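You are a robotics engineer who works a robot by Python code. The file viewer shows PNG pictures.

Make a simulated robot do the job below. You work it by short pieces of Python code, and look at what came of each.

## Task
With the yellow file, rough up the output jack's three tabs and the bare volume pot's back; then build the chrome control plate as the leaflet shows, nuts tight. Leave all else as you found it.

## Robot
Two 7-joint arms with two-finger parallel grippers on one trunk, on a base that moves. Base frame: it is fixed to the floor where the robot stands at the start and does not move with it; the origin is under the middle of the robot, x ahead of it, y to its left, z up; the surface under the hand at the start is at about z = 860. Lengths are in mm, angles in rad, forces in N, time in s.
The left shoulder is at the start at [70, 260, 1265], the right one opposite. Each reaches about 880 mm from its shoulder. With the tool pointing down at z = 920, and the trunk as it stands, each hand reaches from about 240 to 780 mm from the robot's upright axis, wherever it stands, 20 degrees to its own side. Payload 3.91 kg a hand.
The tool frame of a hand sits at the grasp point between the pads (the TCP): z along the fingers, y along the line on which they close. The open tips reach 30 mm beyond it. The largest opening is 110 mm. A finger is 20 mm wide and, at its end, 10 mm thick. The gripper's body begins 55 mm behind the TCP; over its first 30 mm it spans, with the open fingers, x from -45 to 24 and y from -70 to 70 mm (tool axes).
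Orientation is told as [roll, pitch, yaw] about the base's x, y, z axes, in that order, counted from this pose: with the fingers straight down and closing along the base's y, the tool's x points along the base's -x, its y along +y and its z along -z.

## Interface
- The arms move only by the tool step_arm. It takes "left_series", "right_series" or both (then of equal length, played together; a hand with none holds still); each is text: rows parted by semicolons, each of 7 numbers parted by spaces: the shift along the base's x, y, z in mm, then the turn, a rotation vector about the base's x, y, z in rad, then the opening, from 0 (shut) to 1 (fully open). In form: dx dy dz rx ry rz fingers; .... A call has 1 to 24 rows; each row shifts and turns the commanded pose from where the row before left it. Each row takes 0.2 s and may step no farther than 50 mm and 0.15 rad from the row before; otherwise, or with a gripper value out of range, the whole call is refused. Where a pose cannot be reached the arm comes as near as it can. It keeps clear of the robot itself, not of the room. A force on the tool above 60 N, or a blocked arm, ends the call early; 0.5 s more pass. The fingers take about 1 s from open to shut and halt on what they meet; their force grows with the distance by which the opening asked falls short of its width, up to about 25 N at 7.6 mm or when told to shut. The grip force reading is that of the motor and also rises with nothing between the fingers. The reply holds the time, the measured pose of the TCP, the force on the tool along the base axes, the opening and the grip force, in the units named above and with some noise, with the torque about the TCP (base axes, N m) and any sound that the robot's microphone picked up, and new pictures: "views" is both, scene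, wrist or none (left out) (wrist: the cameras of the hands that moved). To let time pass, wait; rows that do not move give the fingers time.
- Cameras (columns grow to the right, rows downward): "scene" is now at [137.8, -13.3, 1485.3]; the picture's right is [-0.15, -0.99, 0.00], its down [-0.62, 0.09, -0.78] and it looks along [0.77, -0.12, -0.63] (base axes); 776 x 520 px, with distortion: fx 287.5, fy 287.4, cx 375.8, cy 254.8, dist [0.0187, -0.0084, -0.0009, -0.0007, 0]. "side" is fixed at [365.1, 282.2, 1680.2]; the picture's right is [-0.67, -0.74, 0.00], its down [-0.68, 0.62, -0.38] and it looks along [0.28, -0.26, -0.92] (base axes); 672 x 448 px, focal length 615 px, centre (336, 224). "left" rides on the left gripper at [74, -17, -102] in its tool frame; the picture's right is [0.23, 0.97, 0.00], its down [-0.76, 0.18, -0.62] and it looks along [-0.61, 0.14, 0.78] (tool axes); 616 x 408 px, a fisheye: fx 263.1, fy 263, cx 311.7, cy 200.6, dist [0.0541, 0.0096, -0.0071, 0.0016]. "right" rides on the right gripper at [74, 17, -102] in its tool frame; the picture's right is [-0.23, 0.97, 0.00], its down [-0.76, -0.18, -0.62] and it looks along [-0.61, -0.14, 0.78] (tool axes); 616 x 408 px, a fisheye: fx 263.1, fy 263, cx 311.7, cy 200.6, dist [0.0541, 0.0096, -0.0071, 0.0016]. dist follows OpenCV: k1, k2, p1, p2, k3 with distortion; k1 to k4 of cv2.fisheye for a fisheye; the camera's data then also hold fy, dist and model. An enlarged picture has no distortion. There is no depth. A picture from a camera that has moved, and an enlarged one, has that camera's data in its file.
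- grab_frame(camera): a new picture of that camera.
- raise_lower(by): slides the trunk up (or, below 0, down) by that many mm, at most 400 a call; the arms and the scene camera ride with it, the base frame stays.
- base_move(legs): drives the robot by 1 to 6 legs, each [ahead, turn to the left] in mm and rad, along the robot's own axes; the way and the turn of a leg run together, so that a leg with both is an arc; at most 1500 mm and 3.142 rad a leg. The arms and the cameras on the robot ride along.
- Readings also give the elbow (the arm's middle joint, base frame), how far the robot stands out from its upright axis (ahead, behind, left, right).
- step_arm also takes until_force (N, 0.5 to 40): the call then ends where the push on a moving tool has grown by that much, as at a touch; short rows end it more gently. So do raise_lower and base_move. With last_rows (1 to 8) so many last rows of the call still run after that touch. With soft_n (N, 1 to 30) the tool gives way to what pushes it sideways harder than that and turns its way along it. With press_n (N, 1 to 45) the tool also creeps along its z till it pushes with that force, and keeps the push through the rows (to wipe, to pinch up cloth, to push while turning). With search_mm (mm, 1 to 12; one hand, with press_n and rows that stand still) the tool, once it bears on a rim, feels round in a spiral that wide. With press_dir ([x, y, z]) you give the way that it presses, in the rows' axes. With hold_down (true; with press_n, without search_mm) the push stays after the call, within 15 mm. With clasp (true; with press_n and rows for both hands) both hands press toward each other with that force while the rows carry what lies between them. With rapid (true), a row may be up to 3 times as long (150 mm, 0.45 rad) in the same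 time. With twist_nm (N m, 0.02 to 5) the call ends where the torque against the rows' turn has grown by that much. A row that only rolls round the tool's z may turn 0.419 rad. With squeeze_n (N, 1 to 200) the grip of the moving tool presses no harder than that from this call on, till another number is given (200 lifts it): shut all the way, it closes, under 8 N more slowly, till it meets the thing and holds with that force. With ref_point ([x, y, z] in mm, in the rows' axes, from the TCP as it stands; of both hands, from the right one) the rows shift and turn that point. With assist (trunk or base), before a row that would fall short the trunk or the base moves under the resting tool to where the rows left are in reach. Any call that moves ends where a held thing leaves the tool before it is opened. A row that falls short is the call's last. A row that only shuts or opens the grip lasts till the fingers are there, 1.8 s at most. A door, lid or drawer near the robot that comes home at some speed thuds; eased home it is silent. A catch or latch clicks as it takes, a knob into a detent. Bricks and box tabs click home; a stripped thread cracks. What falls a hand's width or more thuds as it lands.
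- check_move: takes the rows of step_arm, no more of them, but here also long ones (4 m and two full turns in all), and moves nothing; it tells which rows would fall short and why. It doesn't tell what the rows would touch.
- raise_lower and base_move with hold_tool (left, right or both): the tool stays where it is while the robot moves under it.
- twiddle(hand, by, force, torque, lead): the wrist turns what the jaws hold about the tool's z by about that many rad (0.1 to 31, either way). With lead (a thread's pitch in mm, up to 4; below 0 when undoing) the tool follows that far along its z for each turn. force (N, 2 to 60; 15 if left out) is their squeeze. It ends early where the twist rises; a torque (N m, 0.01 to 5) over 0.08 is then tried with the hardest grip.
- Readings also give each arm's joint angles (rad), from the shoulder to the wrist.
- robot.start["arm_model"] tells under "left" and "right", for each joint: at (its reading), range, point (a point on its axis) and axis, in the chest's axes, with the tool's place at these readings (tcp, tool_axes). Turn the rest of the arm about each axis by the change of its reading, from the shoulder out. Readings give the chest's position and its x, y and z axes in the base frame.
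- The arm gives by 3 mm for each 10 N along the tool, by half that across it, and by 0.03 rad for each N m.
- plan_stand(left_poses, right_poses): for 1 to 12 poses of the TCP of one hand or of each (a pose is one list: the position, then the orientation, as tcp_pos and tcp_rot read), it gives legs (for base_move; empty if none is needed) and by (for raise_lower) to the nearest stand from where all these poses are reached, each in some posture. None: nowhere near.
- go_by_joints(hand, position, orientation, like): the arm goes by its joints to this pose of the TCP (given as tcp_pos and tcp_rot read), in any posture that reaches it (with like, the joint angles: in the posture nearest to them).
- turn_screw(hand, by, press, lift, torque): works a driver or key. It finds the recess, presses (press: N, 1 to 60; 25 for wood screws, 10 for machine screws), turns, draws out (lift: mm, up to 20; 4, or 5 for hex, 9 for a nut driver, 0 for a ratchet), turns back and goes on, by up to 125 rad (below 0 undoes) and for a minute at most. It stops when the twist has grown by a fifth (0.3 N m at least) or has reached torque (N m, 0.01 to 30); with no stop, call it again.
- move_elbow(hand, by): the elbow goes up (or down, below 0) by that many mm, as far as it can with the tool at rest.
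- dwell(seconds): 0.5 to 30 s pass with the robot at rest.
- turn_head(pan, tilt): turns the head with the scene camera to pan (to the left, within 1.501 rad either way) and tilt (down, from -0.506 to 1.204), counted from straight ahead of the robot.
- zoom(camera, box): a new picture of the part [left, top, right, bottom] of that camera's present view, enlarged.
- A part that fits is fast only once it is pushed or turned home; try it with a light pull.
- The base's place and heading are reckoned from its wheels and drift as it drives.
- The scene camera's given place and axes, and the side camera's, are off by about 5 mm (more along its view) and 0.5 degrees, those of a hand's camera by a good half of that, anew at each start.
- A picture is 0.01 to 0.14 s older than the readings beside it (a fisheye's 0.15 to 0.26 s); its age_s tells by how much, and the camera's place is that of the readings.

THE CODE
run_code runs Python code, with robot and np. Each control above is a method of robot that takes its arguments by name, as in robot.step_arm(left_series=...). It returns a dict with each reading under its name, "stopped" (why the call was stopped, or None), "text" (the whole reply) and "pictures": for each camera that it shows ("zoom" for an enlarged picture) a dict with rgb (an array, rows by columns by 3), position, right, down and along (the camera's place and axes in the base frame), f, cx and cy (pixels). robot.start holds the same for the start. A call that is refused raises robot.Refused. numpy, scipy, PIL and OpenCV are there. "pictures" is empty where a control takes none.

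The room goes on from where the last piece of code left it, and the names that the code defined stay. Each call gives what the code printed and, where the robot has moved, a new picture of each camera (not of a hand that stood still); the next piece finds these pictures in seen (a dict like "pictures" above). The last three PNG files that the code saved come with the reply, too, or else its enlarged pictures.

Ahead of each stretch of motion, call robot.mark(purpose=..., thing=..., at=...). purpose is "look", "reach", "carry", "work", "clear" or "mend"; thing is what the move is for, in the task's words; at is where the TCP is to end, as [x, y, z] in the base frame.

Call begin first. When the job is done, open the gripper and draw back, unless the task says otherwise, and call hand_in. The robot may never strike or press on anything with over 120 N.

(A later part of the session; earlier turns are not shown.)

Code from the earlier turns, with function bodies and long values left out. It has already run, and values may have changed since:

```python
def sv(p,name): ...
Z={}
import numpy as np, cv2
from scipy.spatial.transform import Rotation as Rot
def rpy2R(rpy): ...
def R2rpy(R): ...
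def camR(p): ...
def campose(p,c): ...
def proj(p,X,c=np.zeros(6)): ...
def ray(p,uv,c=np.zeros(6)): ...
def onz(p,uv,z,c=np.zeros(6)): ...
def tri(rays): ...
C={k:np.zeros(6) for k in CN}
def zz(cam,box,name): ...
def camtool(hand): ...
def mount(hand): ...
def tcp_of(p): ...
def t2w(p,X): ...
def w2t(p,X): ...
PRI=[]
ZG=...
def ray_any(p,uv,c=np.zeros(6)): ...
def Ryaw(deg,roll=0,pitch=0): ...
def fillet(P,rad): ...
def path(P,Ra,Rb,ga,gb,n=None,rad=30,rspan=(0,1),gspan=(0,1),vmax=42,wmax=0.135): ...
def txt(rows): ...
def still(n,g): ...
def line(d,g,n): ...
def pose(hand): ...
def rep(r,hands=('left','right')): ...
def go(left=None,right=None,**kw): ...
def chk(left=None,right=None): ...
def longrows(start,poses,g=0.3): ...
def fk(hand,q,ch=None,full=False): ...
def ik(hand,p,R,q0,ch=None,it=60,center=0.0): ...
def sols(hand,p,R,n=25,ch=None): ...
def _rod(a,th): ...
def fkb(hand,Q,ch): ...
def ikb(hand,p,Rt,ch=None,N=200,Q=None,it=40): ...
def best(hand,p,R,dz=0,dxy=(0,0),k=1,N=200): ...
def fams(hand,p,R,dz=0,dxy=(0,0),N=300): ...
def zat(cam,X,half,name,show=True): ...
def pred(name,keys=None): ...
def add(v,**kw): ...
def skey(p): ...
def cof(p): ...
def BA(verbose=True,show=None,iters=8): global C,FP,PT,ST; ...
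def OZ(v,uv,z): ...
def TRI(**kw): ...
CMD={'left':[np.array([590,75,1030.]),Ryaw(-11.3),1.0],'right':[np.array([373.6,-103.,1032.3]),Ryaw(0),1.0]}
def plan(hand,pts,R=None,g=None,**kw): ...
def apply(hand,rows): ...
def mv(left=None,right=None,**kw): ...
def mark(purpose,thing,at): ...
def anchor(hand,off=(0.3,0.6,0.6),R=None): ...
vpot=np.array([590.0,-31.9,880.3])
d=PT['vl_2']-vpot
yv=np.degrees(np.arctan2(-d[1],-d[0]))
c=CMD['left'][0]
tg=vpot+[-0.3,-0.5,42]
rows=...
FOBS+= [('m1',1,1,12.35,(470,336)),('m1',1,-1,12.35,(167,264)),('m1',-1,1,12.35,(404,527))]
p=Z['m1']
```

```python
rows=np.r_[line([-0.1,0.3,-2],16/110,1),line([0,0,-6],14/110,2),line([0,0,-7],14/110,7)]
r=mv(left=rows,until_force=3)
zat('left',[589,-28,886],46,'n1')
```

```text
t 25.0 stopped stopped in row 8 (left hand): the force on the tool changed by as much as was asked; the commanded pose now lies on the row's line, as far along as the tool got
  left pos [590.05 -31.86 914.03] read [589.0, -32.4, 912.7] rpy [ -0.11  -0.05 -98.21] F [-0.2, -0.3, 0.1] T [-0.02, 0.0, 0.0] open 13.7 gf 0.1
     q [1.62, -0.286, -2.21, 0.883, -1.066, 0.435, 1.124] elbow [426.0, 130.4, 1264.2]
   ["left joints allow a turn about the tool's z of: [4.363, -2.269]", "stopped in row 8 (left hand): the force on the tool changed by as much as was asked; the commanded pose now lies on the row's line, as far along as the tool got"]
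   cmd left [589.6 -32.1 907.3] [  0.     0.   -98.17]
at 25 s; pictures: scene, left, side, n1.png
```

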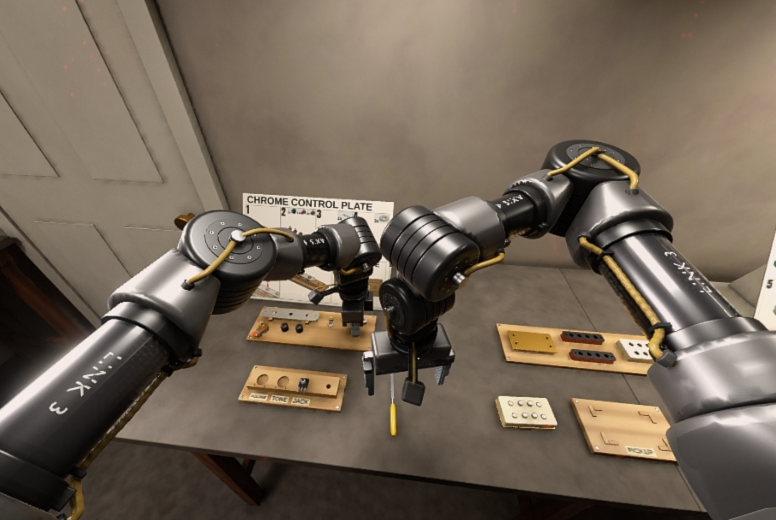

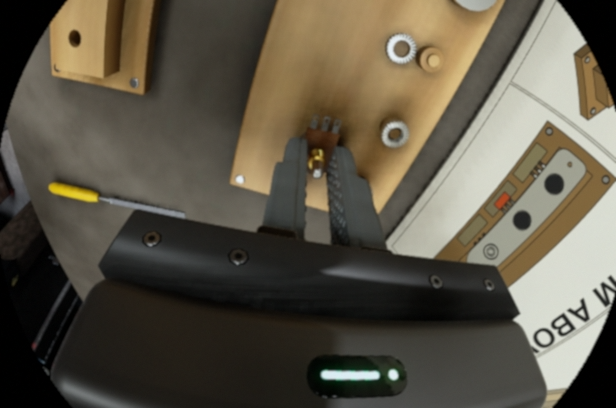

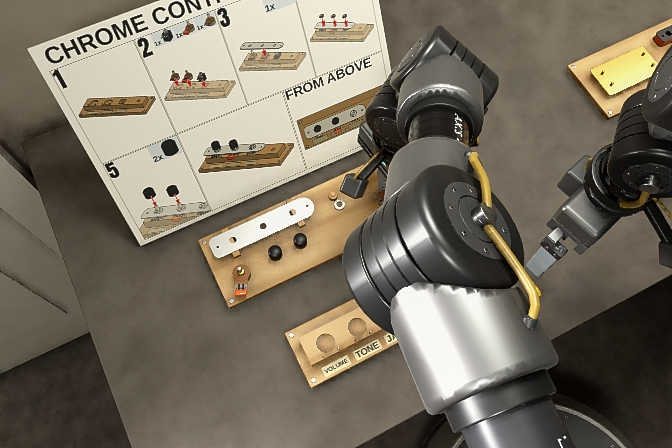

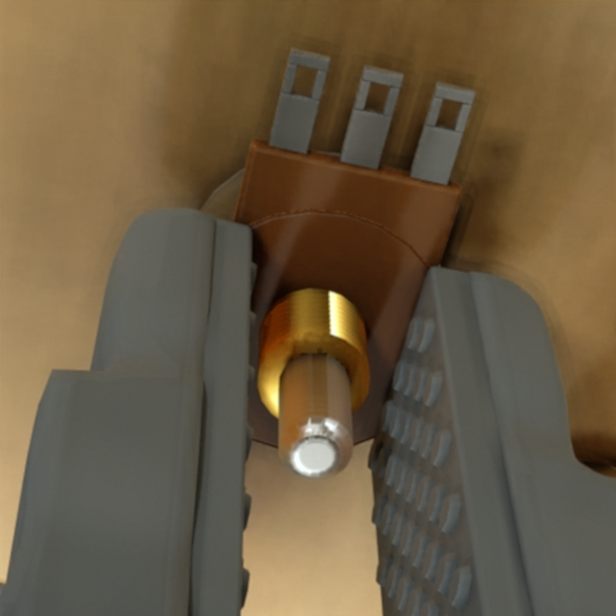

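```python
CMD['left'][0]=np.array([589.6,-32.1,913.2])
r=mv(left=np.r_[line([0,0,-0.6],12/110,1),still(1,0)])
zat('left',[589,-28,886],46,'n2')
PRI[:]=[('vl_2',2,882.3,0.35)]
BA(show=['J_FL','hole','jp_NR','jp_NL','vp','tp','pin4','vshaft','vl_2','nut1','nut2','nut3','f_tip','f_heel','f_hfront','f_hend'])
print(fams('left',(520,200,1060),Ryaw(0,-90)));print(fams('left',(500,180,1070),Ryaw(-15,-90)))
Rr=Rot.from_euler('x',90,degrees=True).as_matrix()@Ryaw(180)
print(fams('right',(450,130,1060),Rr));print(fams('right',(430,110,1070),Rr))
Rr2=Rot.from_euler('z',-15,degrees=True).as_matrix()@Rr;print(fams('right',(430,130,1070),Rr2))
```

```text
t 25.7 stopped None
  left pos [589.98 -31.37 913.47] read [589.3, -32.0, 912.7] rpy [ -0.08   0.01 -98.24] F [-1.2, -1.1, 3.6] T [-0.02, -0.02, -0.03] open 7.7 gf 25.1
     q [1.618, -0.284, -2.208, 0.885, -1.065, 0.435, 1.122] elbow [428.0, 131.1, 1262.0]
   ["left joints allow a turn about the tool's z of: [4.363, -2.269]"]
   cmd left [589.6 -32.1 912.6] [  0.     0.   -98.17]
side [-0.4   0.66 -1.15] [-3.09  6.79 -5.61]
scene [ 0.04 -2.18 -9.12] [ 2.44  1.09 -2.64]
left [-3.03  1.25  3.25] [ 2.65 -0.31 -3.15]
right [-0.86  2.87 -2.72] [2.5  5.58 0.83]
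FP [ 9.91  0.85 29.95]
ST [('left', [-0.28, 0.41, 0.16]), ('left', [-0.01, -0.26, -0.18]), ('left', [0.08, 0.51, -0.38]), ('left', [-0.18, 0.26, -1.96]), ('left', [-0.2, -0.15, -0.65]), ('left', [0.13, -0.09, 0.01]), ('right', [0.22, -0.25, -0.14]), ('scene', [-0.0, 0.09, -0.02]), ('scene', [0.0, -0.11, -0.0])]
J_FL [529.19 205.17 870.44] sd [0.39 0.33 0.47] {'a3': 0.4, 'd1': 0.4, 'e1': 1.2, 'e3': 0.6, 'k6': 1.4}
hole [450.93  39.15 885.94] sd [0.28 0.28 0.44] {'a3': 0.7, 'd1': 1.3, 'e1': 1.0, 'k5': 1.3}
jp_NR [452.91  84.72 885.81] sd [0.27 0.24 0.44] {'a3': 1.4, 'd1': 0.7, 'e3': 0.8, 'e1': 1.4, 'k3': 0.5}
jp_NL [457.59 103.04 885.92] sd [0.28 0.24 0.44] {'a3': 0.7, 'd1': 1.2, 'e3': 0.4, 'e1': 1.3, 'k3': 1.1}
vp [488.2  180.51 885.87] sd [0.33 0.29 0.44] {'a3': 0.7, 'd1': 0.3, 'e3': 0.4, 'e1': 0.1, 'k6': 1.7}
tp [476.33 135.97 885.88] sd [0.31 0.27 0.44] {'a3': 0.8, 'd1': 0.4, 'e3': 0.3, 'e1': 0.5, 'k6': 1.4}
pin4 [459.83 129.27 892.63] sd [0.27 0.23 0.44] {'pins': 0.3, 'd1': 0.4, 'e3': 0.4, 'e2': 0.4, 'k6': 0.2}
vshaft [589.1  -31.77 901.1 ] sd [0.29 0.32 0.49] {'c2': 1.3, 'b2': 0.3, 'e2': 1.1, 'h2': 0.6, 'i4': 1.1, 'm1': 1.9}
vl_2 [592.33  -7.85 882.11] sd [0.27 0.27 0.31] {'c2': 0.8, 'b2': 0.8, 'e2': 0.9, 'h2': 0.4, 'i4': 0.2, 'i2': 0.7, 'm1': 1.9, 'm3': 0.7}
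nut1 [626.89  31.7  873.12] sd [0.37 0.27 0.64] {'a1': 0.5, 'b2': 0.2, 'e2': 0.8, 'h1': 0.3, 'j1': 1.1, 'm3': 0.4}
nut2 [631.23 -13.81 881.76] sd [0.37 0.33 0.56] {'a1': 0.7, 'b2': 0.7, 'e2': 0.6, 'h2': 1.1, 'i4': 0.5, 'm3': 0.9}
nut3 [619.76 -57.25 881.76] sd [0.38 0.38 0.56] {'a1': 0.4, 'b2': 0.6, 'e2': 0.9, 'h2': 1.2, 'i4': 0.2}
f_tip [ 486.24 -106.49  861.51] sd [0.37 0.39 0.63] {'c3': 0.9, 'e1': 0.5, 'r_file': 0.3}
f_heel [414.91 -94.24 864.63] sd [0.3  0.32 0.56] {'c3': 0.5, 'd2': 0.1, 'e1': 0.6, 'r_file': 0.3}
f_hfront [402.79 -92.01 866.  ] sd [0.42 0.36 0.99] {'c3': 1.4, 'd2': 0.5, 'r_file': 2.0}
f_hend [344.24 -81.95 867.14] sd [0.33 0.32 0.95] {'c3': 0.7, 'd2': 0.5, 'r_file': 0.8}
up [ 1.    0.98 -1.3   1.66 -0.24  0.89  2.61] m0.85 el[ 273.  557. 1143.] | down [ 0.84  0.93 -0.99  1.65 -0.53  0.86  2.47] m0.87 el[ 266.  547. 1111.]
up [ 1.1   0.88 -1.31  1.57 -0.52  1.1   2.45] m0.91 el[ 309.  532. 1150.] | down [ 1.08  0.87 -1.29  1.57 -0.55  1.09  2.43] m0.91 el[ 309.  531. 1147.]
up [ 1.25  0.33 -1.85  1.81  0.27  0.1  -0.39] m0.70 el[ 416. -356. 1140.] | down [ 0.82  0.3  -1.15  1.81 -0.4   0.09 -0.65] m0.71 el[ 349. -347. 1022.]
up [ 1.28  0.39 -1.9   1.92  0.3   0.05 -0.4 ] m0.59 el[ 414. -377. 1152.] | down [ 0.6   0.23 -0.77  1.9  -0.77 -0.01 -0.73] m0.61 el[ 300. -324.  969.]
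up [ 1.31  0.28 -2.06  2.01  0.59 -0.35 -0.49] m0.50 el[ 425. -339. 1155.] | down [ 0.42  0.1  -0.7   2.01 -0.68 -0.36 -0.87] m0.50 el[ 246. -278.  929.]
at 26 s; pictures: scene, left, side, n2.png
```

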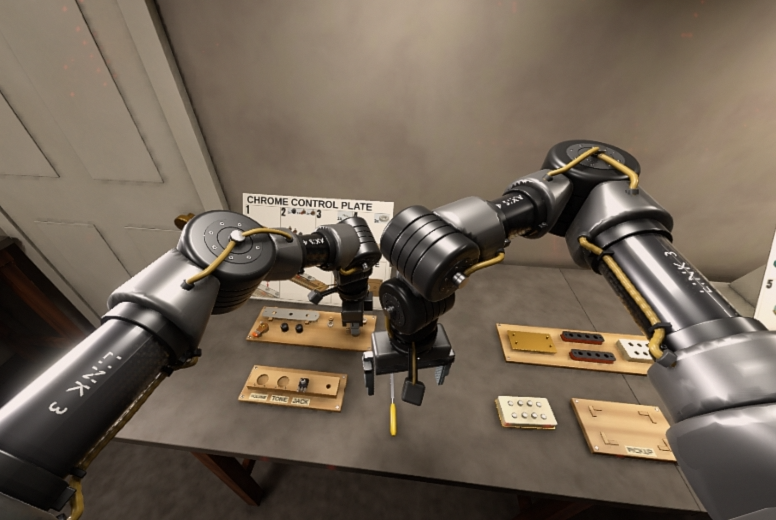

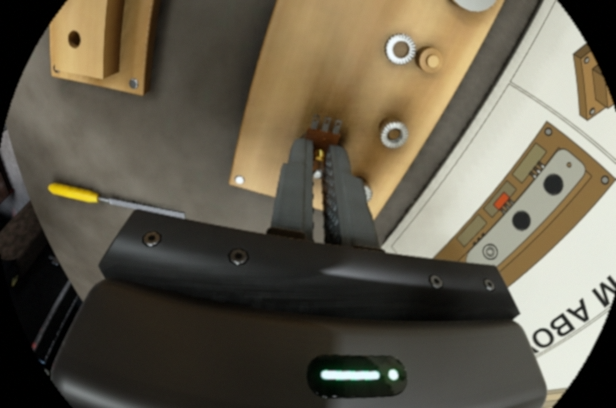

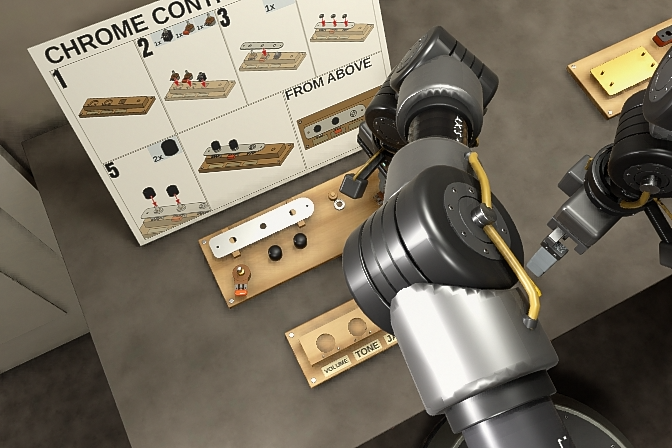

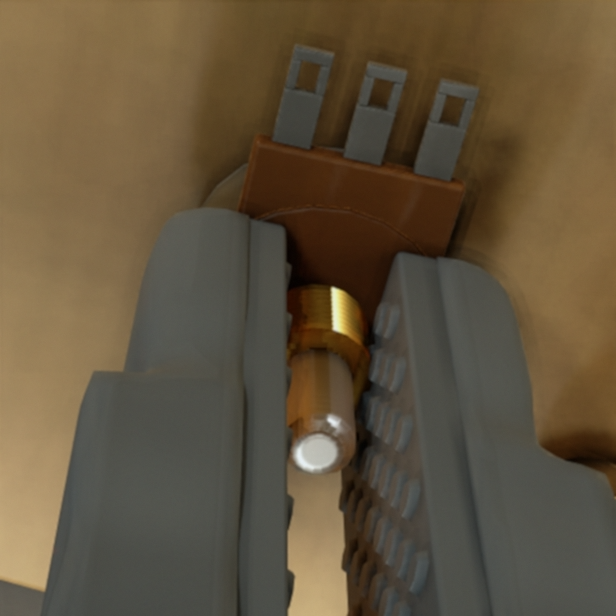

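```python
def setrot(rows,Ra,fn,prof):
    n=len(rows); Rs=[fn(a) for a in prof]
    for i in range(n): rows[i,3:6]=Rot.from_matrix(Rs[i+1]@Rs[i].T).as_rotvec()
    return rows
def Rz(d): return Rot.from_euler('z',d,degrees=True).as_matrix()
def Ry(d): return Rot.from_euler('y',d,degrees=True).as_matrix()
def Rx(d): return Rot.from_euler('x',d,degrees=True).as_matrix()
d=PT['f_tip']-PT['f_hend']; fy=np.degrees(np.arctan2(d[1],d[0])); fd=np.array([np.cos(np.radians(fy)),np.sin(np.radians(fy)),0])
FG=PT['f_hfront']-fd*18.0; FG[2]=866.0; print(fy,FG)
RF=Ryaw(180+fy)@Ry(-2.5); FT=FG-RF[:,2]*25.3; print(FT,RF)
c=CMD['left'][0]
rl=plan('left',[[c[0],c[1],975],[530,150,1040],[520,205,1060]],R=Ryaw(0,-90),n=24,rad=[50,50],rspan=(.12,1))
pre=FT-RF[:,2]*35
rr=plan('right',[[pre[0],pre[1],975],pre],g=32/110,n=24,rad=30,gspan=(.1,.8))
Ra=CMD['right'][1]; w=np.ones(24); w[0]=w[-1]=0.65; prof=np.r_[0,np.cumsum(w)]/w.sum()
rr=setrot(rr,Ra,lambda a:Rz(a*(fy-180))@Ra@Ry(-2.5*a),prof)
print(np.linalg.norm(rr[:,3:6],axis=1).max(),np.linalg.norm(rl[:,3:6],axis=1).max())
chk(left=rl,right=rr)
```

```text
-9.802083803775416 [385.05 -88.95 866.  ]
[386.14 -89.14 891.28] [[ 0.98 -0.17 -0.04]
 [-0.17 -0.99  0.01]
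 [-0.04  0.   -1.  ]]
0.1421870451911373 0.12664192830340834
every row is in reach
at 26 s; pictures: scene, side
```

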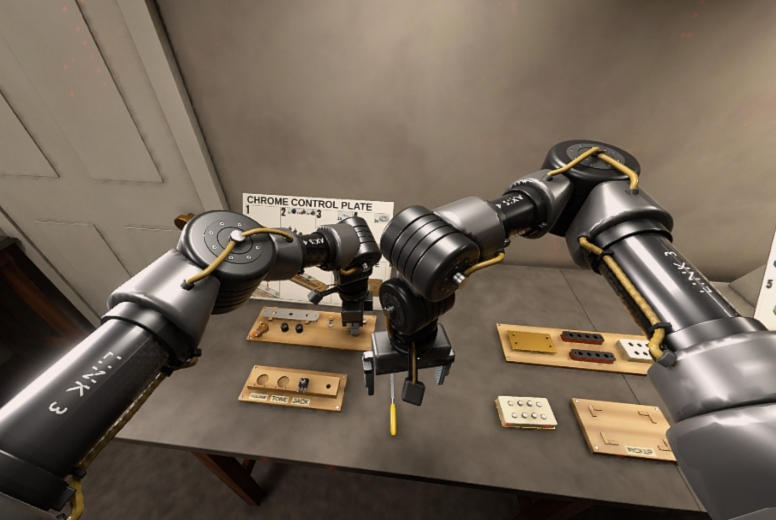

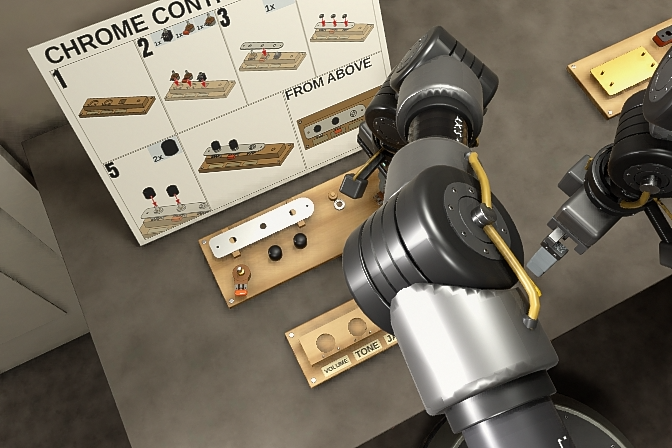

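```python
mark('reach','yellow file',FT)
r=mv(left=rl,right=rr)
zat('right',[400,-91,865],75,'o1'); zat('scene',[520,162,1060],30,'o2'); pred('o1',['f_tip','f_heel','f_hfront','f_hend'])
```

```text
t 31.0 stopped None
  left pos [ 521.21  206.24 1060.27] read [519.7, 204.8, 1060.4] rpy [-89.93   0.    -0.22] F [0.2, 0.1, -0.6] T [-0.02, -0.01, 0.0] open 7.6 gf 24.4
     q [0.749, 0.871, -0.775, 1.616, -0.764, 0.838, 2.363] elbow [261.8, 535.4, 1085.9]
  right pos [388.53 -87.33 927.23] read [387.4, -88.2, 925.3] rpy [  0.01  -2.43 169.96] F [1.2, -0.4, -0.4] T [0.01, -0.01, 0.04] open 32.3 gf 0.0
     q [1.602, 0.199, -1.908, 2.077, -1.246, -0.094, 0.454] elbow [444.0, -307.6, 1266.4]
   ["left joints allow a turn about the tool's z of: [6.109, -0.698]", "right joints allow a turn about the tool's z of: [2.443, -3.491]"]
   cmd left [ 520.  205. 1060.] [-90.  -0.   0.]
   cmd right [387.64 -89.4  926.24] [  0.   -2.5 170.2]
o1 {'f_heel': (292.0, 255.4), 'f_hfront': (308.3, 327.6), 'f_hend': (372.6, 590.3)}
at 31 s; pictures: scene, right, left, side, o1.png, o2.png
```

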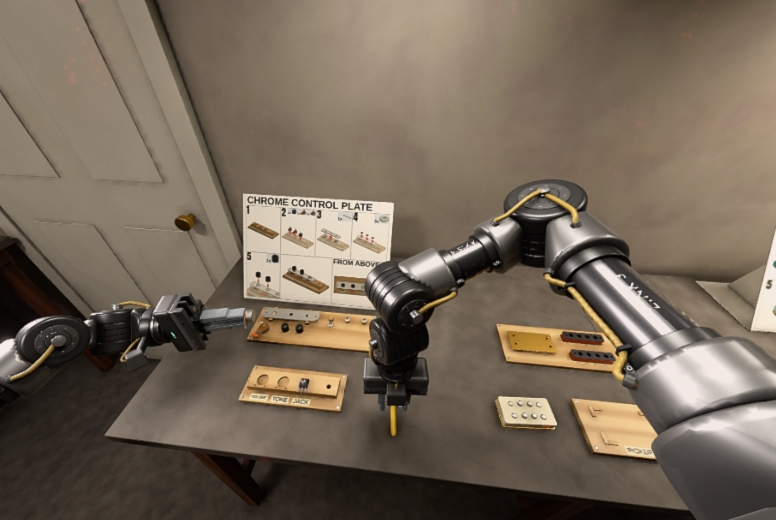

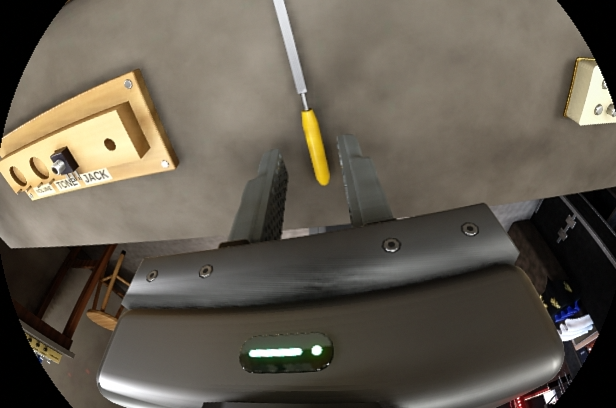

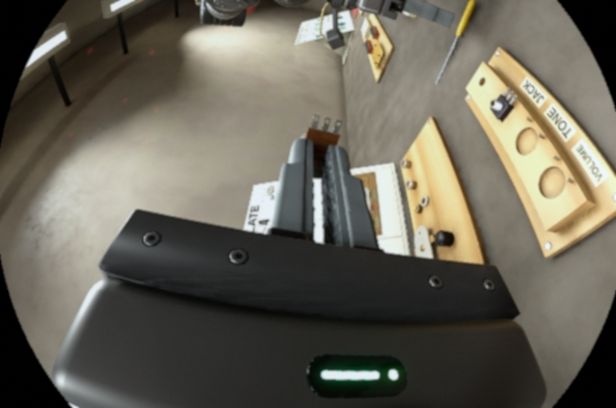

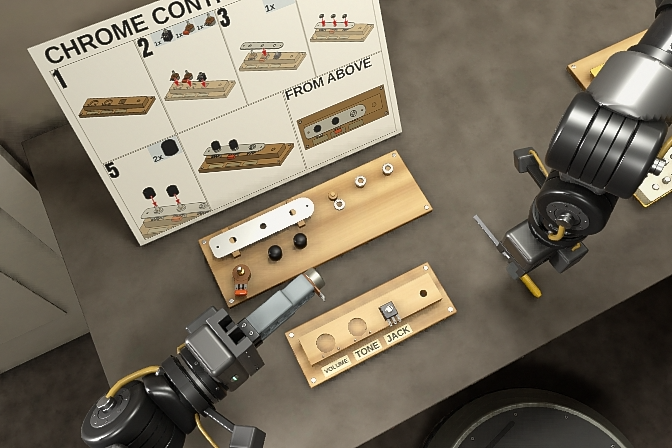

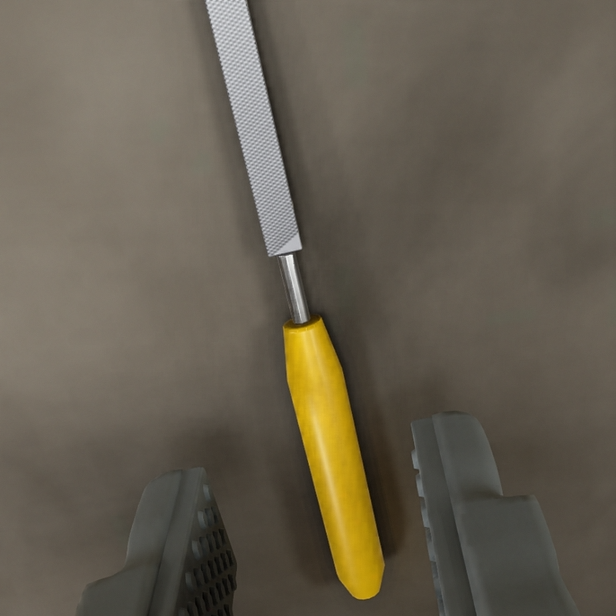

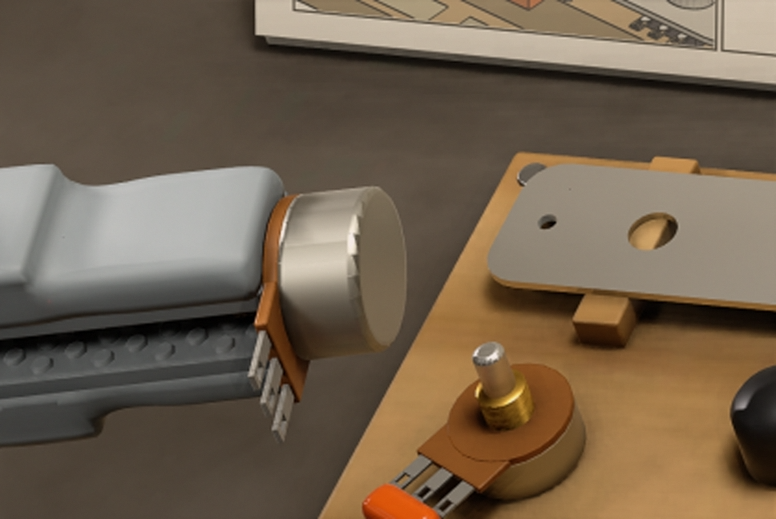

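```python
zat('side',[462,92,892],28,'p1')
tg=FT+[-0.5,-0.8,-0.3]
rows=np.r_[plan('right',[tg],g=22/110,n=5),still(2,22/110)]
r=mv(right=rows)
zat('right',[400,-91,865],60,'p2'); pred('p2',['f_tip','f_heel','f_hfront','f_hend']); zat('scene',[385,-89,868],30,'p3')
```

```text
t 32.6 stopped None
  right pos [385.2  -89.72 890.67] read [384.7, -88.3, 890.4] rpy [  0.07  -2.48 170.03] F [0.3, 0.2, -0.3] T [0.01, 0.0, -0.02] open 22.4 gf 0.0
     q [1.525, 0.194, -1.948, 2.026, -1.223, -0.164, 0.407] elbow [447.1, -305.9, 1237.5]
   ["right joints allow a turn about the tool's z of: [2.618, -3.491]"]
   cmd right [385.64 -89.94 890.98] [  0.   -2.5 170.2]
p2 {'f_heel': (281.1, 198.4), 'f_hfront': (309.0, 310.0)}
at 33 s; pictures: scene, right, side, p1.png, p2.png, p3.png
```

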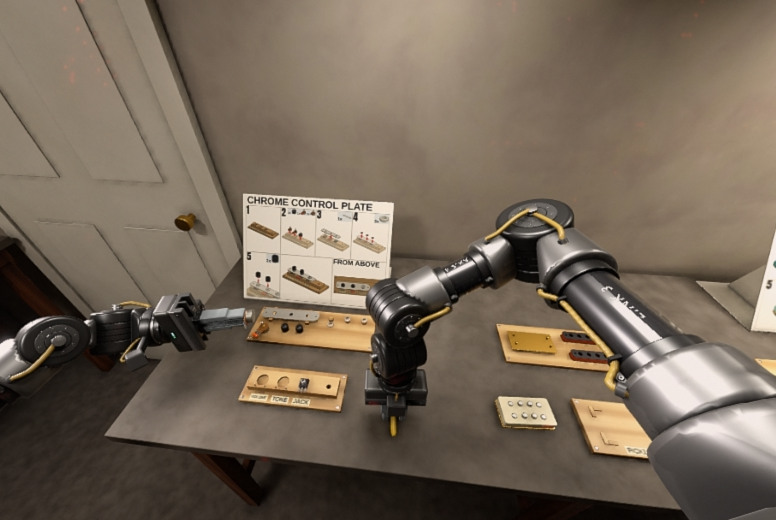

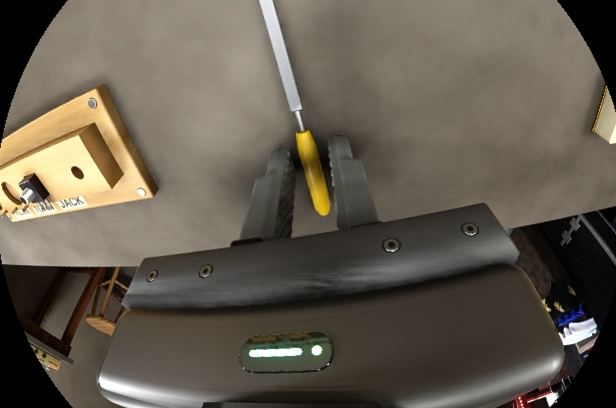

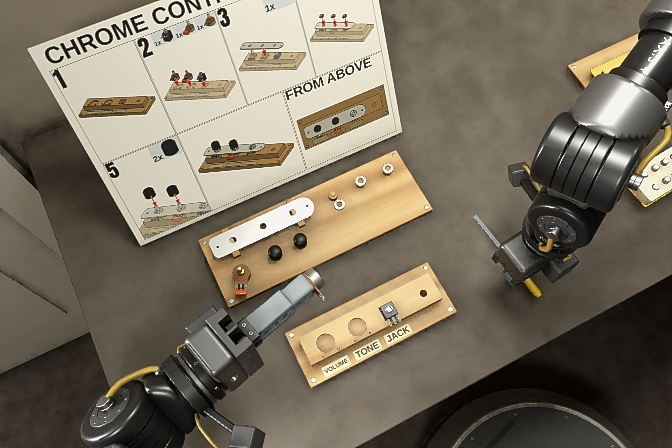

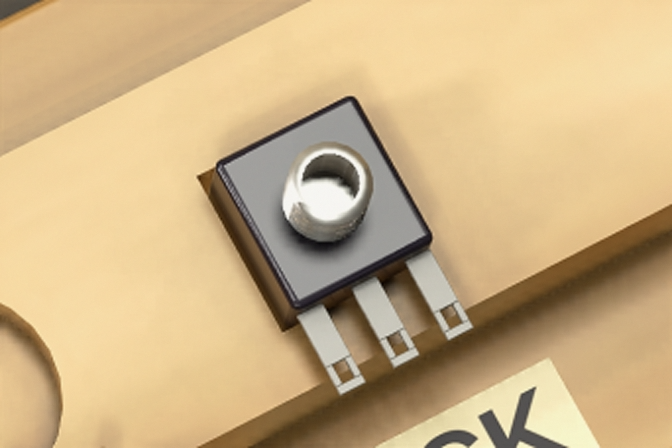

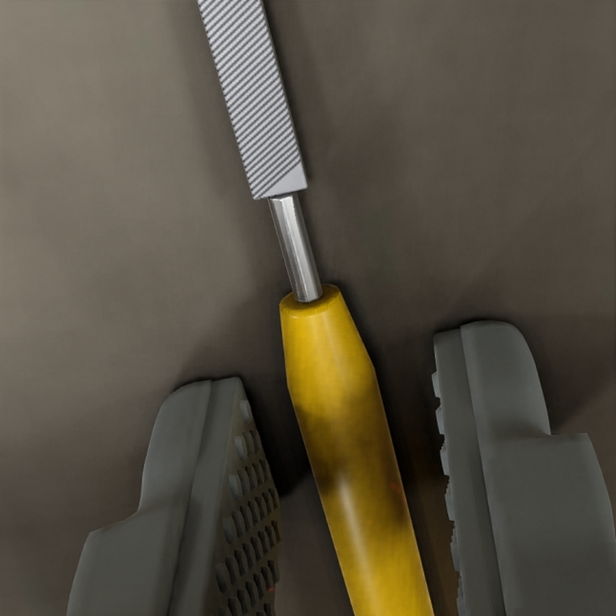

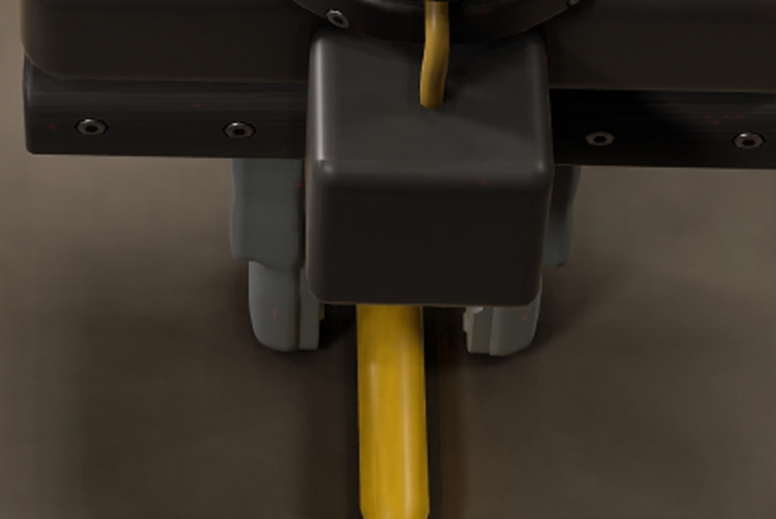

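```python
zat('right',[445,25,878],62,'q1'); pred('q1',['J_FR','J_NR','hole','B_NR','B_FR'])
r=mv(right=still(1,0))
zat('right',[420,-95,865],90,'q2'); pred('q2',['f_tip','f_heel','f_hfront','f_hend'])
zat('side',[450,-100,865],50,'q3');pred('q3',['f_tip','f_heel'])
```

```text
q1 {'J_FR': (315.9, 139.4), 'J_NR': (545.3, 424.0), 'hole': (277.4, 359.7), 'B_NR': (435.5, 413.6), 'B_FR': (269.6, 236.4)}
t 33.4 stopped None
  right pos [385.34 -89.53 890.54] read [384.9, -88.1, 890.4] rpy [  0.07  -2.45 170.03] F [1.5, -0.5, 0.1] T [-0.01, 0.0, 0.04] open 8.9 gf 24.6
     q [1.525, 0.192, -1.948, 2.026, -1.223, -0.166, 0.407] elbow [447.8, -302.7, 1236.5]
   ["right joints allow a turn about the tool's z of: [2.618, -3.491]"]
   cmd right [385.64 -89.94 890.98] [  0.   -2.5 170.2]
q2 {'f_heel': (330.7, 383.8), 'f_hfront': (346.9, 449.0)}
q3 {'f_tip': (226.9, 94.1), 'f_heel': (439.0, 357.4)}
at 33 s; pictures: scene, right, side, q1.png, q2.png, q3.png
```

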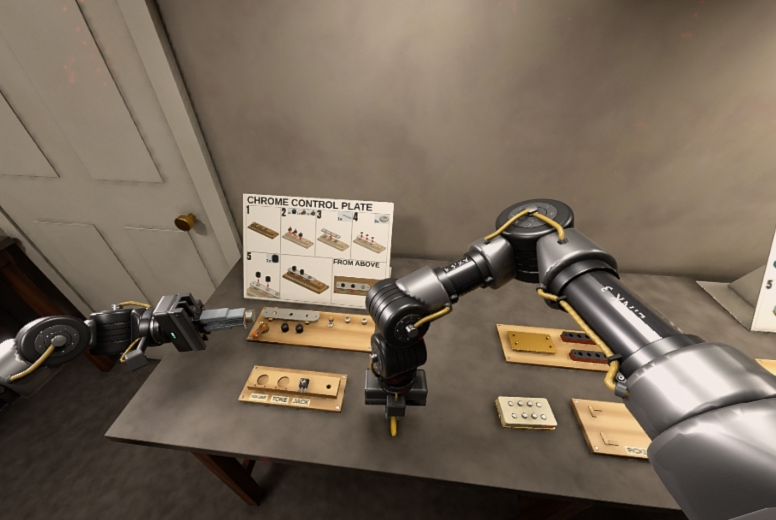

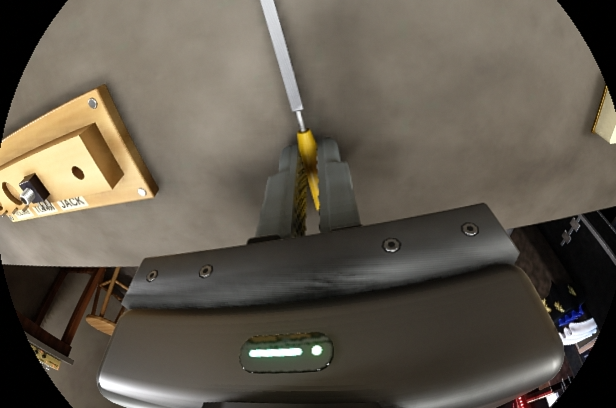

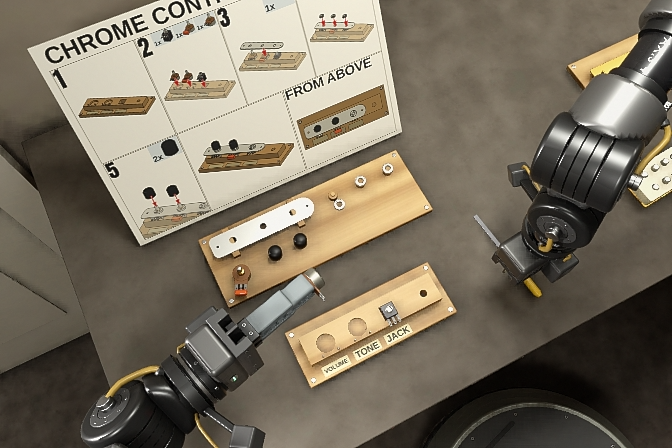

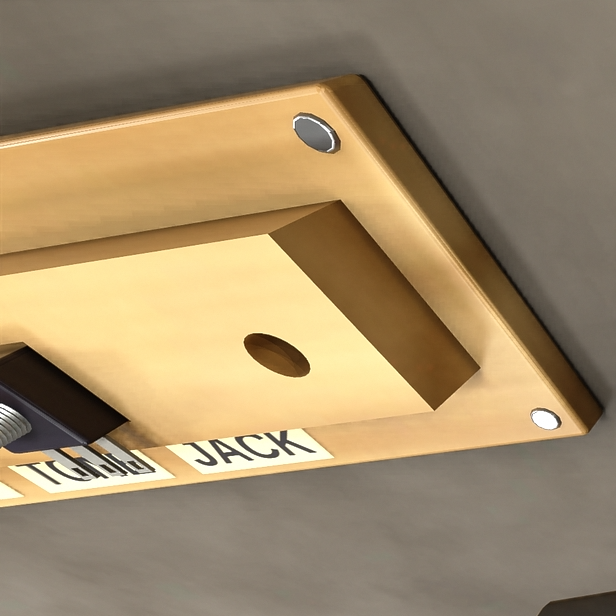

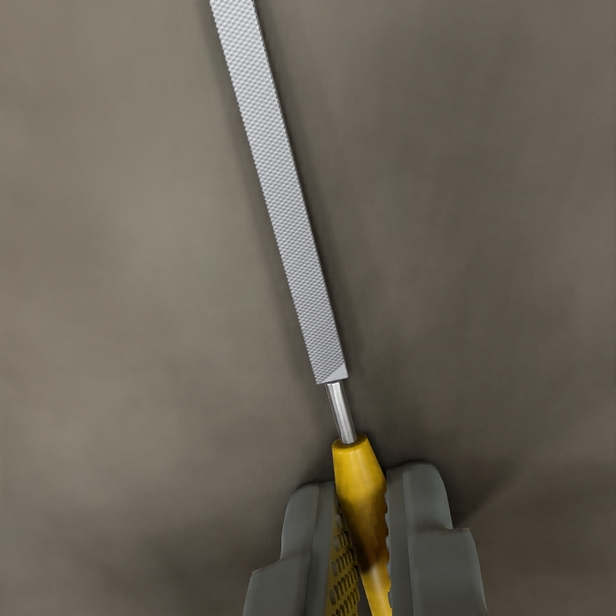

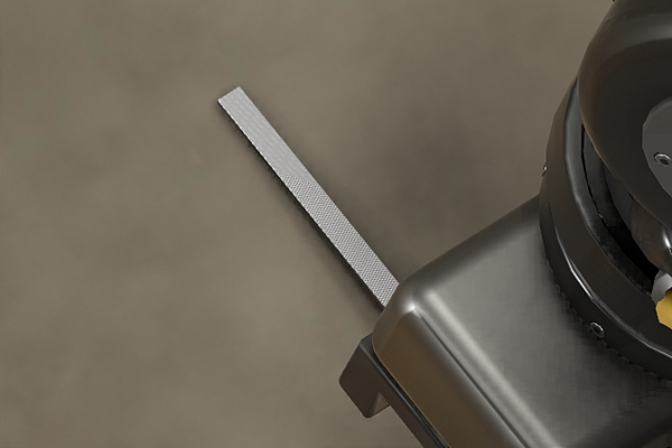

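```python
add('q1',J_FR=(316.5,133),J_NR=(545.5,419),hole=(277.5,355),B_NR=(435.5,410),B_FR=(269,233)); Z['q1']['sig']=1.5
add('p2',f_heel=(280,194)); Z['p2']['sig']=2
FOBS+=[('p2',1,1,11.2,(434,333)),('p2',1,-1,11.2,(240,376))]
add('p1',T_L=(352,389),T_M=(405.5,361),T_R=(460,333),K_FL=(214,165),K_FR=(354,95),K_NR=(434,243),K_NL=(297,313),K_top=(333,177));Z['p1']['sig']=1.5
add('m2',T_L=(292,400),T_M=(339.5,406),T_R=(387,411),K_FL=(338,194),K_FR=(459,205),K_NR=(420,332),K_NL=(299,320),K_top=(370,230));Z['m2']['sig']=1.5
ZG+= [['T_L','T_M','T_R'],['K_FL','K_FR','K_NR','K_NL']]
BA(show=['J_FR','J_NR','hole','B_NR','B_FR','jp_NR','jp_NL','pin4','T_L','T_M','T_R','K_FL','K_FR','K_NR','K_NL','K_top','f_tip','f_heel'])
p=Z['q2']
print('tip',w2t(p,OZ('q3',(229.5,93.5),862.3)),'heel',w2t(p,OZ('q2',(332,380),865.4)), 'mid',w2t(p,OZ('q2',(233,0),862.8)))
uL=np.array([np.sin(np.radians(15)),np.cos(np.radians(15)),0]);uF=np.array([-uL[1],uL[0],0]);uZ=np.array([0,0,1.])
JC=np.mean([PT[k] for k in('K_FL','K_FR','K_NR','K_NL')],0)
def jig(X): d=np.array(X)-JC; return np.array([d@uL,d@uF,X[2]])
def unjig(l,f,z): v=JC+uL*l+uF*f; v[2]=z; return v
for k in ['T_L','T_M','T_R','K_NL','K_NR','pin4','pin3','B_NR','B_FR','vp','tp','jp_NR','jp_NL','jp_FR','jp_FL']: print(k,jig(PT[k]))
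```

```text
side [-0.64  0.9  -1.  ] [-2.72  7.   -5.67]
scene [ 0.16 -2.11 -8.93] [ 2.58  1.06 -2.76]
left [-2.99  1.21  3.45] [ 2.49 -0.54 -3.27]
right [-0.8   2.89 -2.6 ] [2.31 5.21 0.29]
FP [ 9.9   0.78 29.9 ]
ST [('left', [-0.35, 0.4, 0.22]), ('left', [-0.0, -0.27, -0.15]), ('left', [0.04, 0.52, -0.35]), ('left', [-0.28, 0.28, -1.88]), ('left', [-0.3, -0.13, -0.56]), ('left', [0.27, -0.11, -0.02]), ('right', [0.23, -0.25, -0.1]), ('right', [0.06, 0.26, 0.01]), ('scene', [0.04, -0.04, 0.03]), ('scene', [-0.02, 0.11, -0.03]), ('scene', [-0.02, -0.08, -0.02])]
J_FR [476.49   5.83 870.03] sd [0.23 0.25 0.39] {'a3': 0.7, 'd1': 1.0, 'e1': 0.5, 'e2': 1.2, 'k5': 0.5, 'q1': 0.9}
J_NR [412.53  22.73 870.05] sd [0.22 0.24 0.4 ] {'a3': 1.0, 'd1': 1.3, 'e1': 0.9, 'e3': 0.4, 'k5': 0.7, 'q1': 1.4}
hole [451.13  39.   885.62] sd [0.23 0.24 0.38] {'a3': 0.8, 'd1': 1.4, 'e1': 1.1, 'k5': 1.1, 'q1': 0.7}
B_NR [429.59  23.63 885.55] sd [0.23 0.26 0.38] {'d1': 3.2, 'e1': 0.4, 'k5': 1.7, 'q1': 0.1}
B_FR [467.28  13.62 885.63] sd [0.23 0.24 0.38] {'a3': 0.8, 'd1': 0.3, 'e1': 0.4, 'k5': 0.8, 'q1': 0.6}
jp_NR [453.08  84.64 885.52] sd [0.24 0.23 0.39] {'a3': 1.4, 'd1': 0.7, 'e3': 0.8, 'e1': 1.4, 'k3': 0.5}
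jp_NL [457.76 102.97 885.63] sd [0.25 0.24 0.39] {'a3': 0.7, 'd1': 1.2, 'e3': 0.4, 'e1': 1.3, 'k3': 1.1}
pin4 [460.   129.21 892.33] sd [0.24 0.23 0.4 ] {'pins': 0.3, 'd1': 0.3, 'e3': 0.4, 'e2': 0.4, 'k6': 0.2}
T_L [447.46 102.84 890.32] sd [0.28 0.33 1.11] {'p1': 0.1, 'm2': 0.1}
T_M [445.72  96.26 890.3 ] sd [0.28 0.33 1.11] {'p1': 0.4, 'm2': 0.6}
T_R [443.96  89.61 890.32] sd [0.27 0.34 1.11] {'p1': 0.5, 'm2': 0.6}
K_FL [475.56  97.45 893.24] sd [0.29 0.33 1.1 ] {'p1': 0.4, 'm2': 0.4}
K_FR [471.05  80.2  893.26] sd [0.29 0.35 1.1 ] {'p1': 0.9, 'm2': 1.2}
K_NR [452.97  85.22 893.23] sd [0.28 0.35 1.1 ] {'p1': 1.3, 'm2': 1.6}
K_NL [457.36 102.06 893.23] sd [0.28 0.33 1.1 ] {'p1': 0.6, 'm2': 0.7}
K_top [464.47  90.88 902.27] sd [0.32 0.35 1.19] {'p1': 1.8, 'm2': 2.3}
f_tip [ 486.43 -106.6   861.33] sd [0.33 0.37 0.6 ] {'c3': 0.9, 'e1': 0.5, 'r_file': 0.4}
f_heel [415.04 -94.27 864.54] sd [0.23 0.23 0.47] {'c3': 0.6, 'd2': 0.3, 'e1': 0.8, 'r_file': 0.4, 'p2': 0.8}
tip [[103.21  -0.59  23.84]] heel [[31.8  -0.05 23.8 ]] mid [[84.12  0.03 24.16]]
T_L [  6.87  19.2  890.32]
T_M [  0.06  19.19 890.3 ]
T_R [ -6.81  19.16 890.32]
K_NL [  8.68   9.44 893.23]
K_NR [ -8.72   9.32 893.23]
pin4 [ 35.59  13.92 892.33]
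pin3 [ 57.53  13.97 892.29]
B_NR [-74.27  15.97 885.55]
B_FR [-74.18 -23.03 885.63]
vp [ 92.43  -0.22 885.58]
tp [ 46.33  -0.28 885.58]
jp_NR [ -9.26   9.07 885.52]
jp_NL [  9.66   9.29 885.63]
jp_FR [ -9.28 -10.58 885.61]
jp_FL [  9.68 -10.46 885.62]
at 33 s; pictures: none, as the robot has not moved
```

```python
TIP=np.array([103.2,-0.3,26.1])
RT=Ryaw(255)@Ry(-1.0)
offR=np.array([-0.3,0.3,-0.3])
tg=unjig(14,13.9,895.5)-RT@TIP-offR; print(tg)
c=CMD['right'][0]
rows=np.r_[plan('right',[[c[0],c[1],945],[tg[0],tg[1],945],tg],R=RT,n=15,rad=[30,18],rspan=(.08,.92)),still(3,0)]
print(np.linalg.norm(rows[:,3:6],axis=1).max()); chk(right=rows)
mark('carry','yellow file',tg)
r=mv(right=rows)
zat('right',unjig(0,10,891),50,'r1'); zat('scene',unjig(0,10,891),26,'r2'); zat('side',unjig(0,10,891),35,'r3')
```

```text
[428.43   8.75 923.7 ]
0.1441132883522469
every row is in reach
t 37.1 stopped None
  right pos [428.08  10.97 921.81] read [428.0, 10.6, 922.2] rpy [  -0.04   -1.07 -105.16] F [-0.4, -0.3, 0.4] T [0.04, 0.0, 0.03] open 8.9 gf 25.2
     q [1.674, -0.093, -1.997, 1.738, -1.141, 0.04, -1.059] elbow [441.0, -199.8, 1289.1]
   ["right joints allow a turn about the tool's z of: [4.014, -2.094]"]
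   cmd right [428.43   8.75 923.7 ] [   0.   -1. -105.]
at 37 s; pictures: scene, right, side, r1.png, r2.png, r3.png
```

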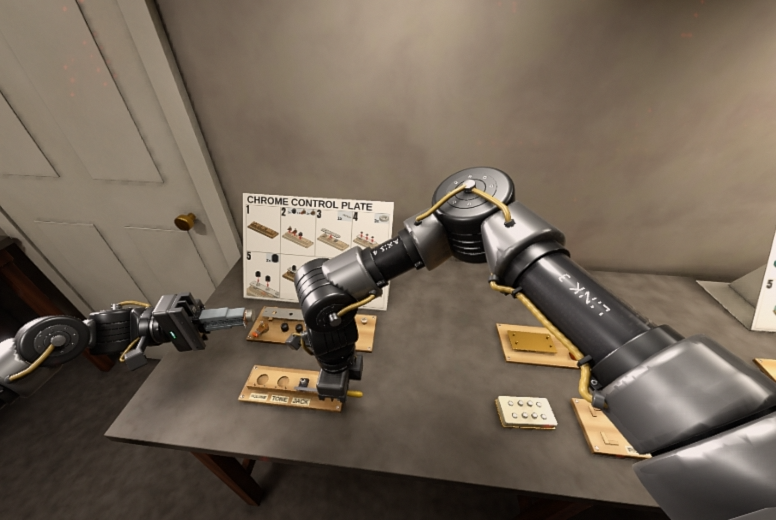

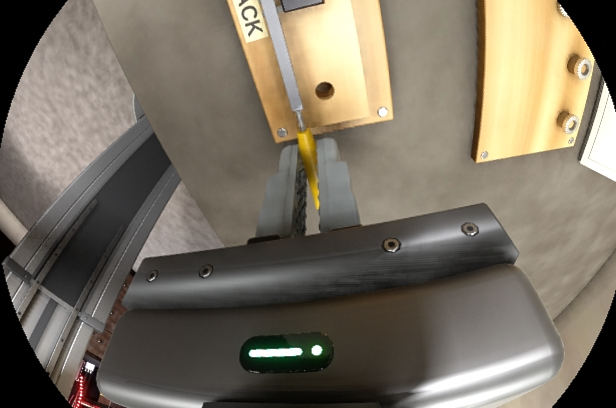

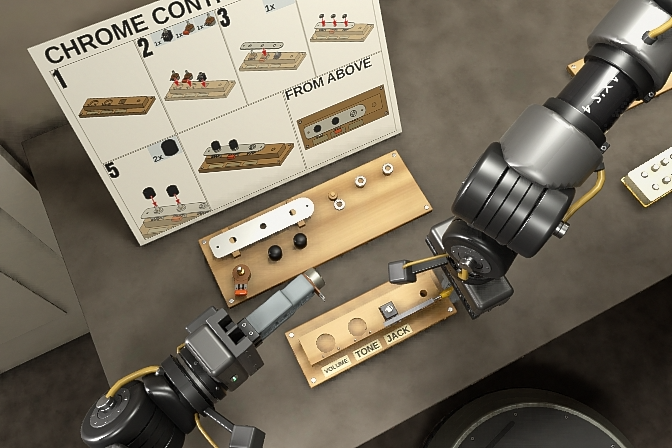

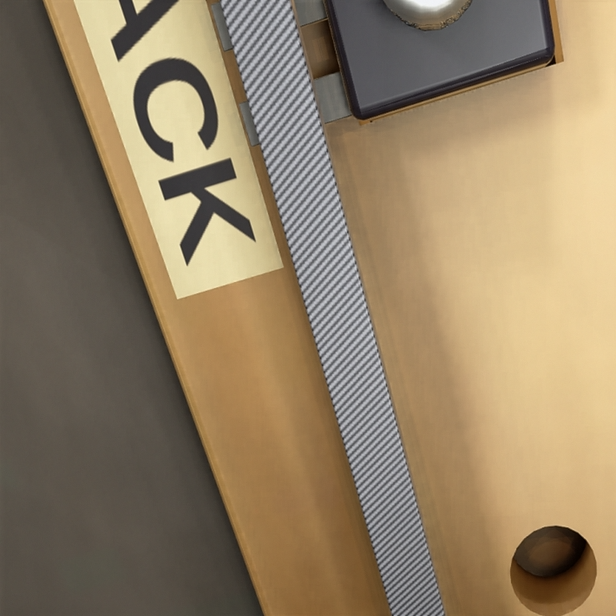

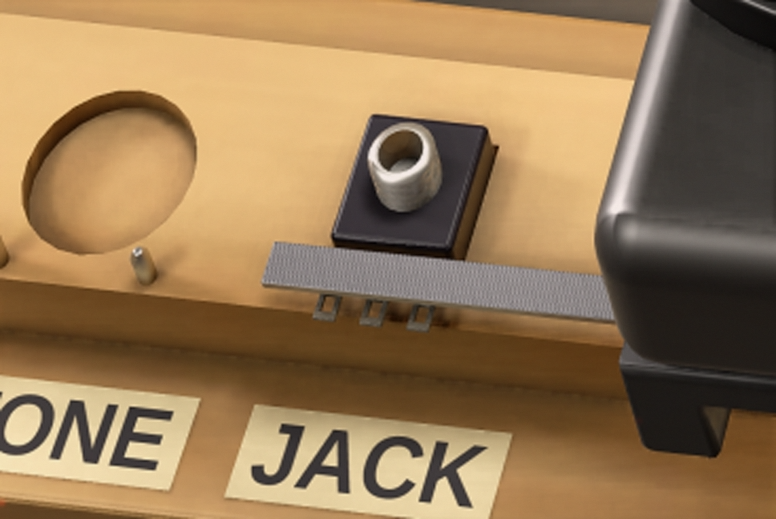

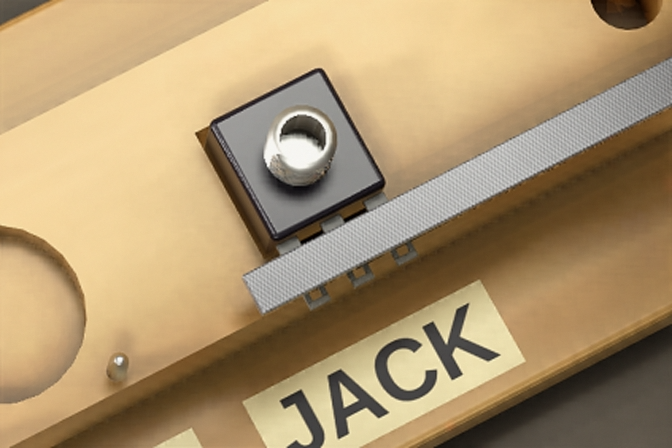

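```python
def tipnow():
    t,R=pose('right'); return jig(t+R@TIP)
print('tip',tipnow())
ax=RT[:,0]
mark('work',"output jack's three tabs",CMD['right'][0]+[0,0,-3])
rows=np.r_[line([0,0,-2.2],0,1),still(3,0),line(ax*11,0,2)]
for k in range(3): rows=np.r_[rows,line(-ax*16,0,3),line(ax*16,0,3)]
r=mv(right=rows,press_n=2.5); print(r['text'][-600:]); print('tip',tipnow())
zat('right',unjig(0,10,891),50,'s1'); zat('scene',unjig(0,10,891),26,'s2'); zat('side',unjig(0,10,891),35,'s3')
```

```text
tip [ 15.81  14.17 893.79]
t 42.3 stopped None
  right pos [428.16  14.58 916.34] read [428.3, 15.0, 915.4] rpy [   0.1    -1.65 -105.41] F [-3.0, -10.7, 7.0] T [-0.26, 0.06, -0.07] open 9.2 gf 24.8
     q [1.655, -0.12, -2.002, 1.691, -1.154, 0.045, -1.077] elbow [442.1, -188.3, 1283.6]
   ["right joints allow a turn about the tool's z of: [4.189, -2.094]"]
   cmd right [431.28  19.37 921.31] [   0.   -1. -105.]
cp_rot: [0.0, -0.031, -1.841]
right_force: [-3.0, -10.7, 7.0]
right_ft_torque: [-0.26, 0.06, -0.07]
right_opening: 9.2
right_gripper_force: 24.8
right_joint angles: [1.655, -0.12, -2.002, 1.691, -1.154, 0.045, -1.077]
right_elbow: [442.1, -188.3, 1283.6]
right joints allow a turn about the tool's z of: [4.189, -2.094]
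trunk travel left (down, up): [-774.0, 166.0]
robot x, y, heading: [1.1, 0.5, -0.002]
stands out: [574.0, 284.0, 618.0, 325.0]
chest position: [-1.2, -2.0, 1263.7]
chest axes: [[1.0, -0.0008, 0.0008], [0.0008, 1.0, 0.0014], [-0.0008, -0.0014, 1.0]]
head pan, tilt: [-0.152, 0.675]
tip [ 19.03  14.53 887.28]
at 42 s; pictures: scene, right, side, s1.png, s2.png, s3.png
```

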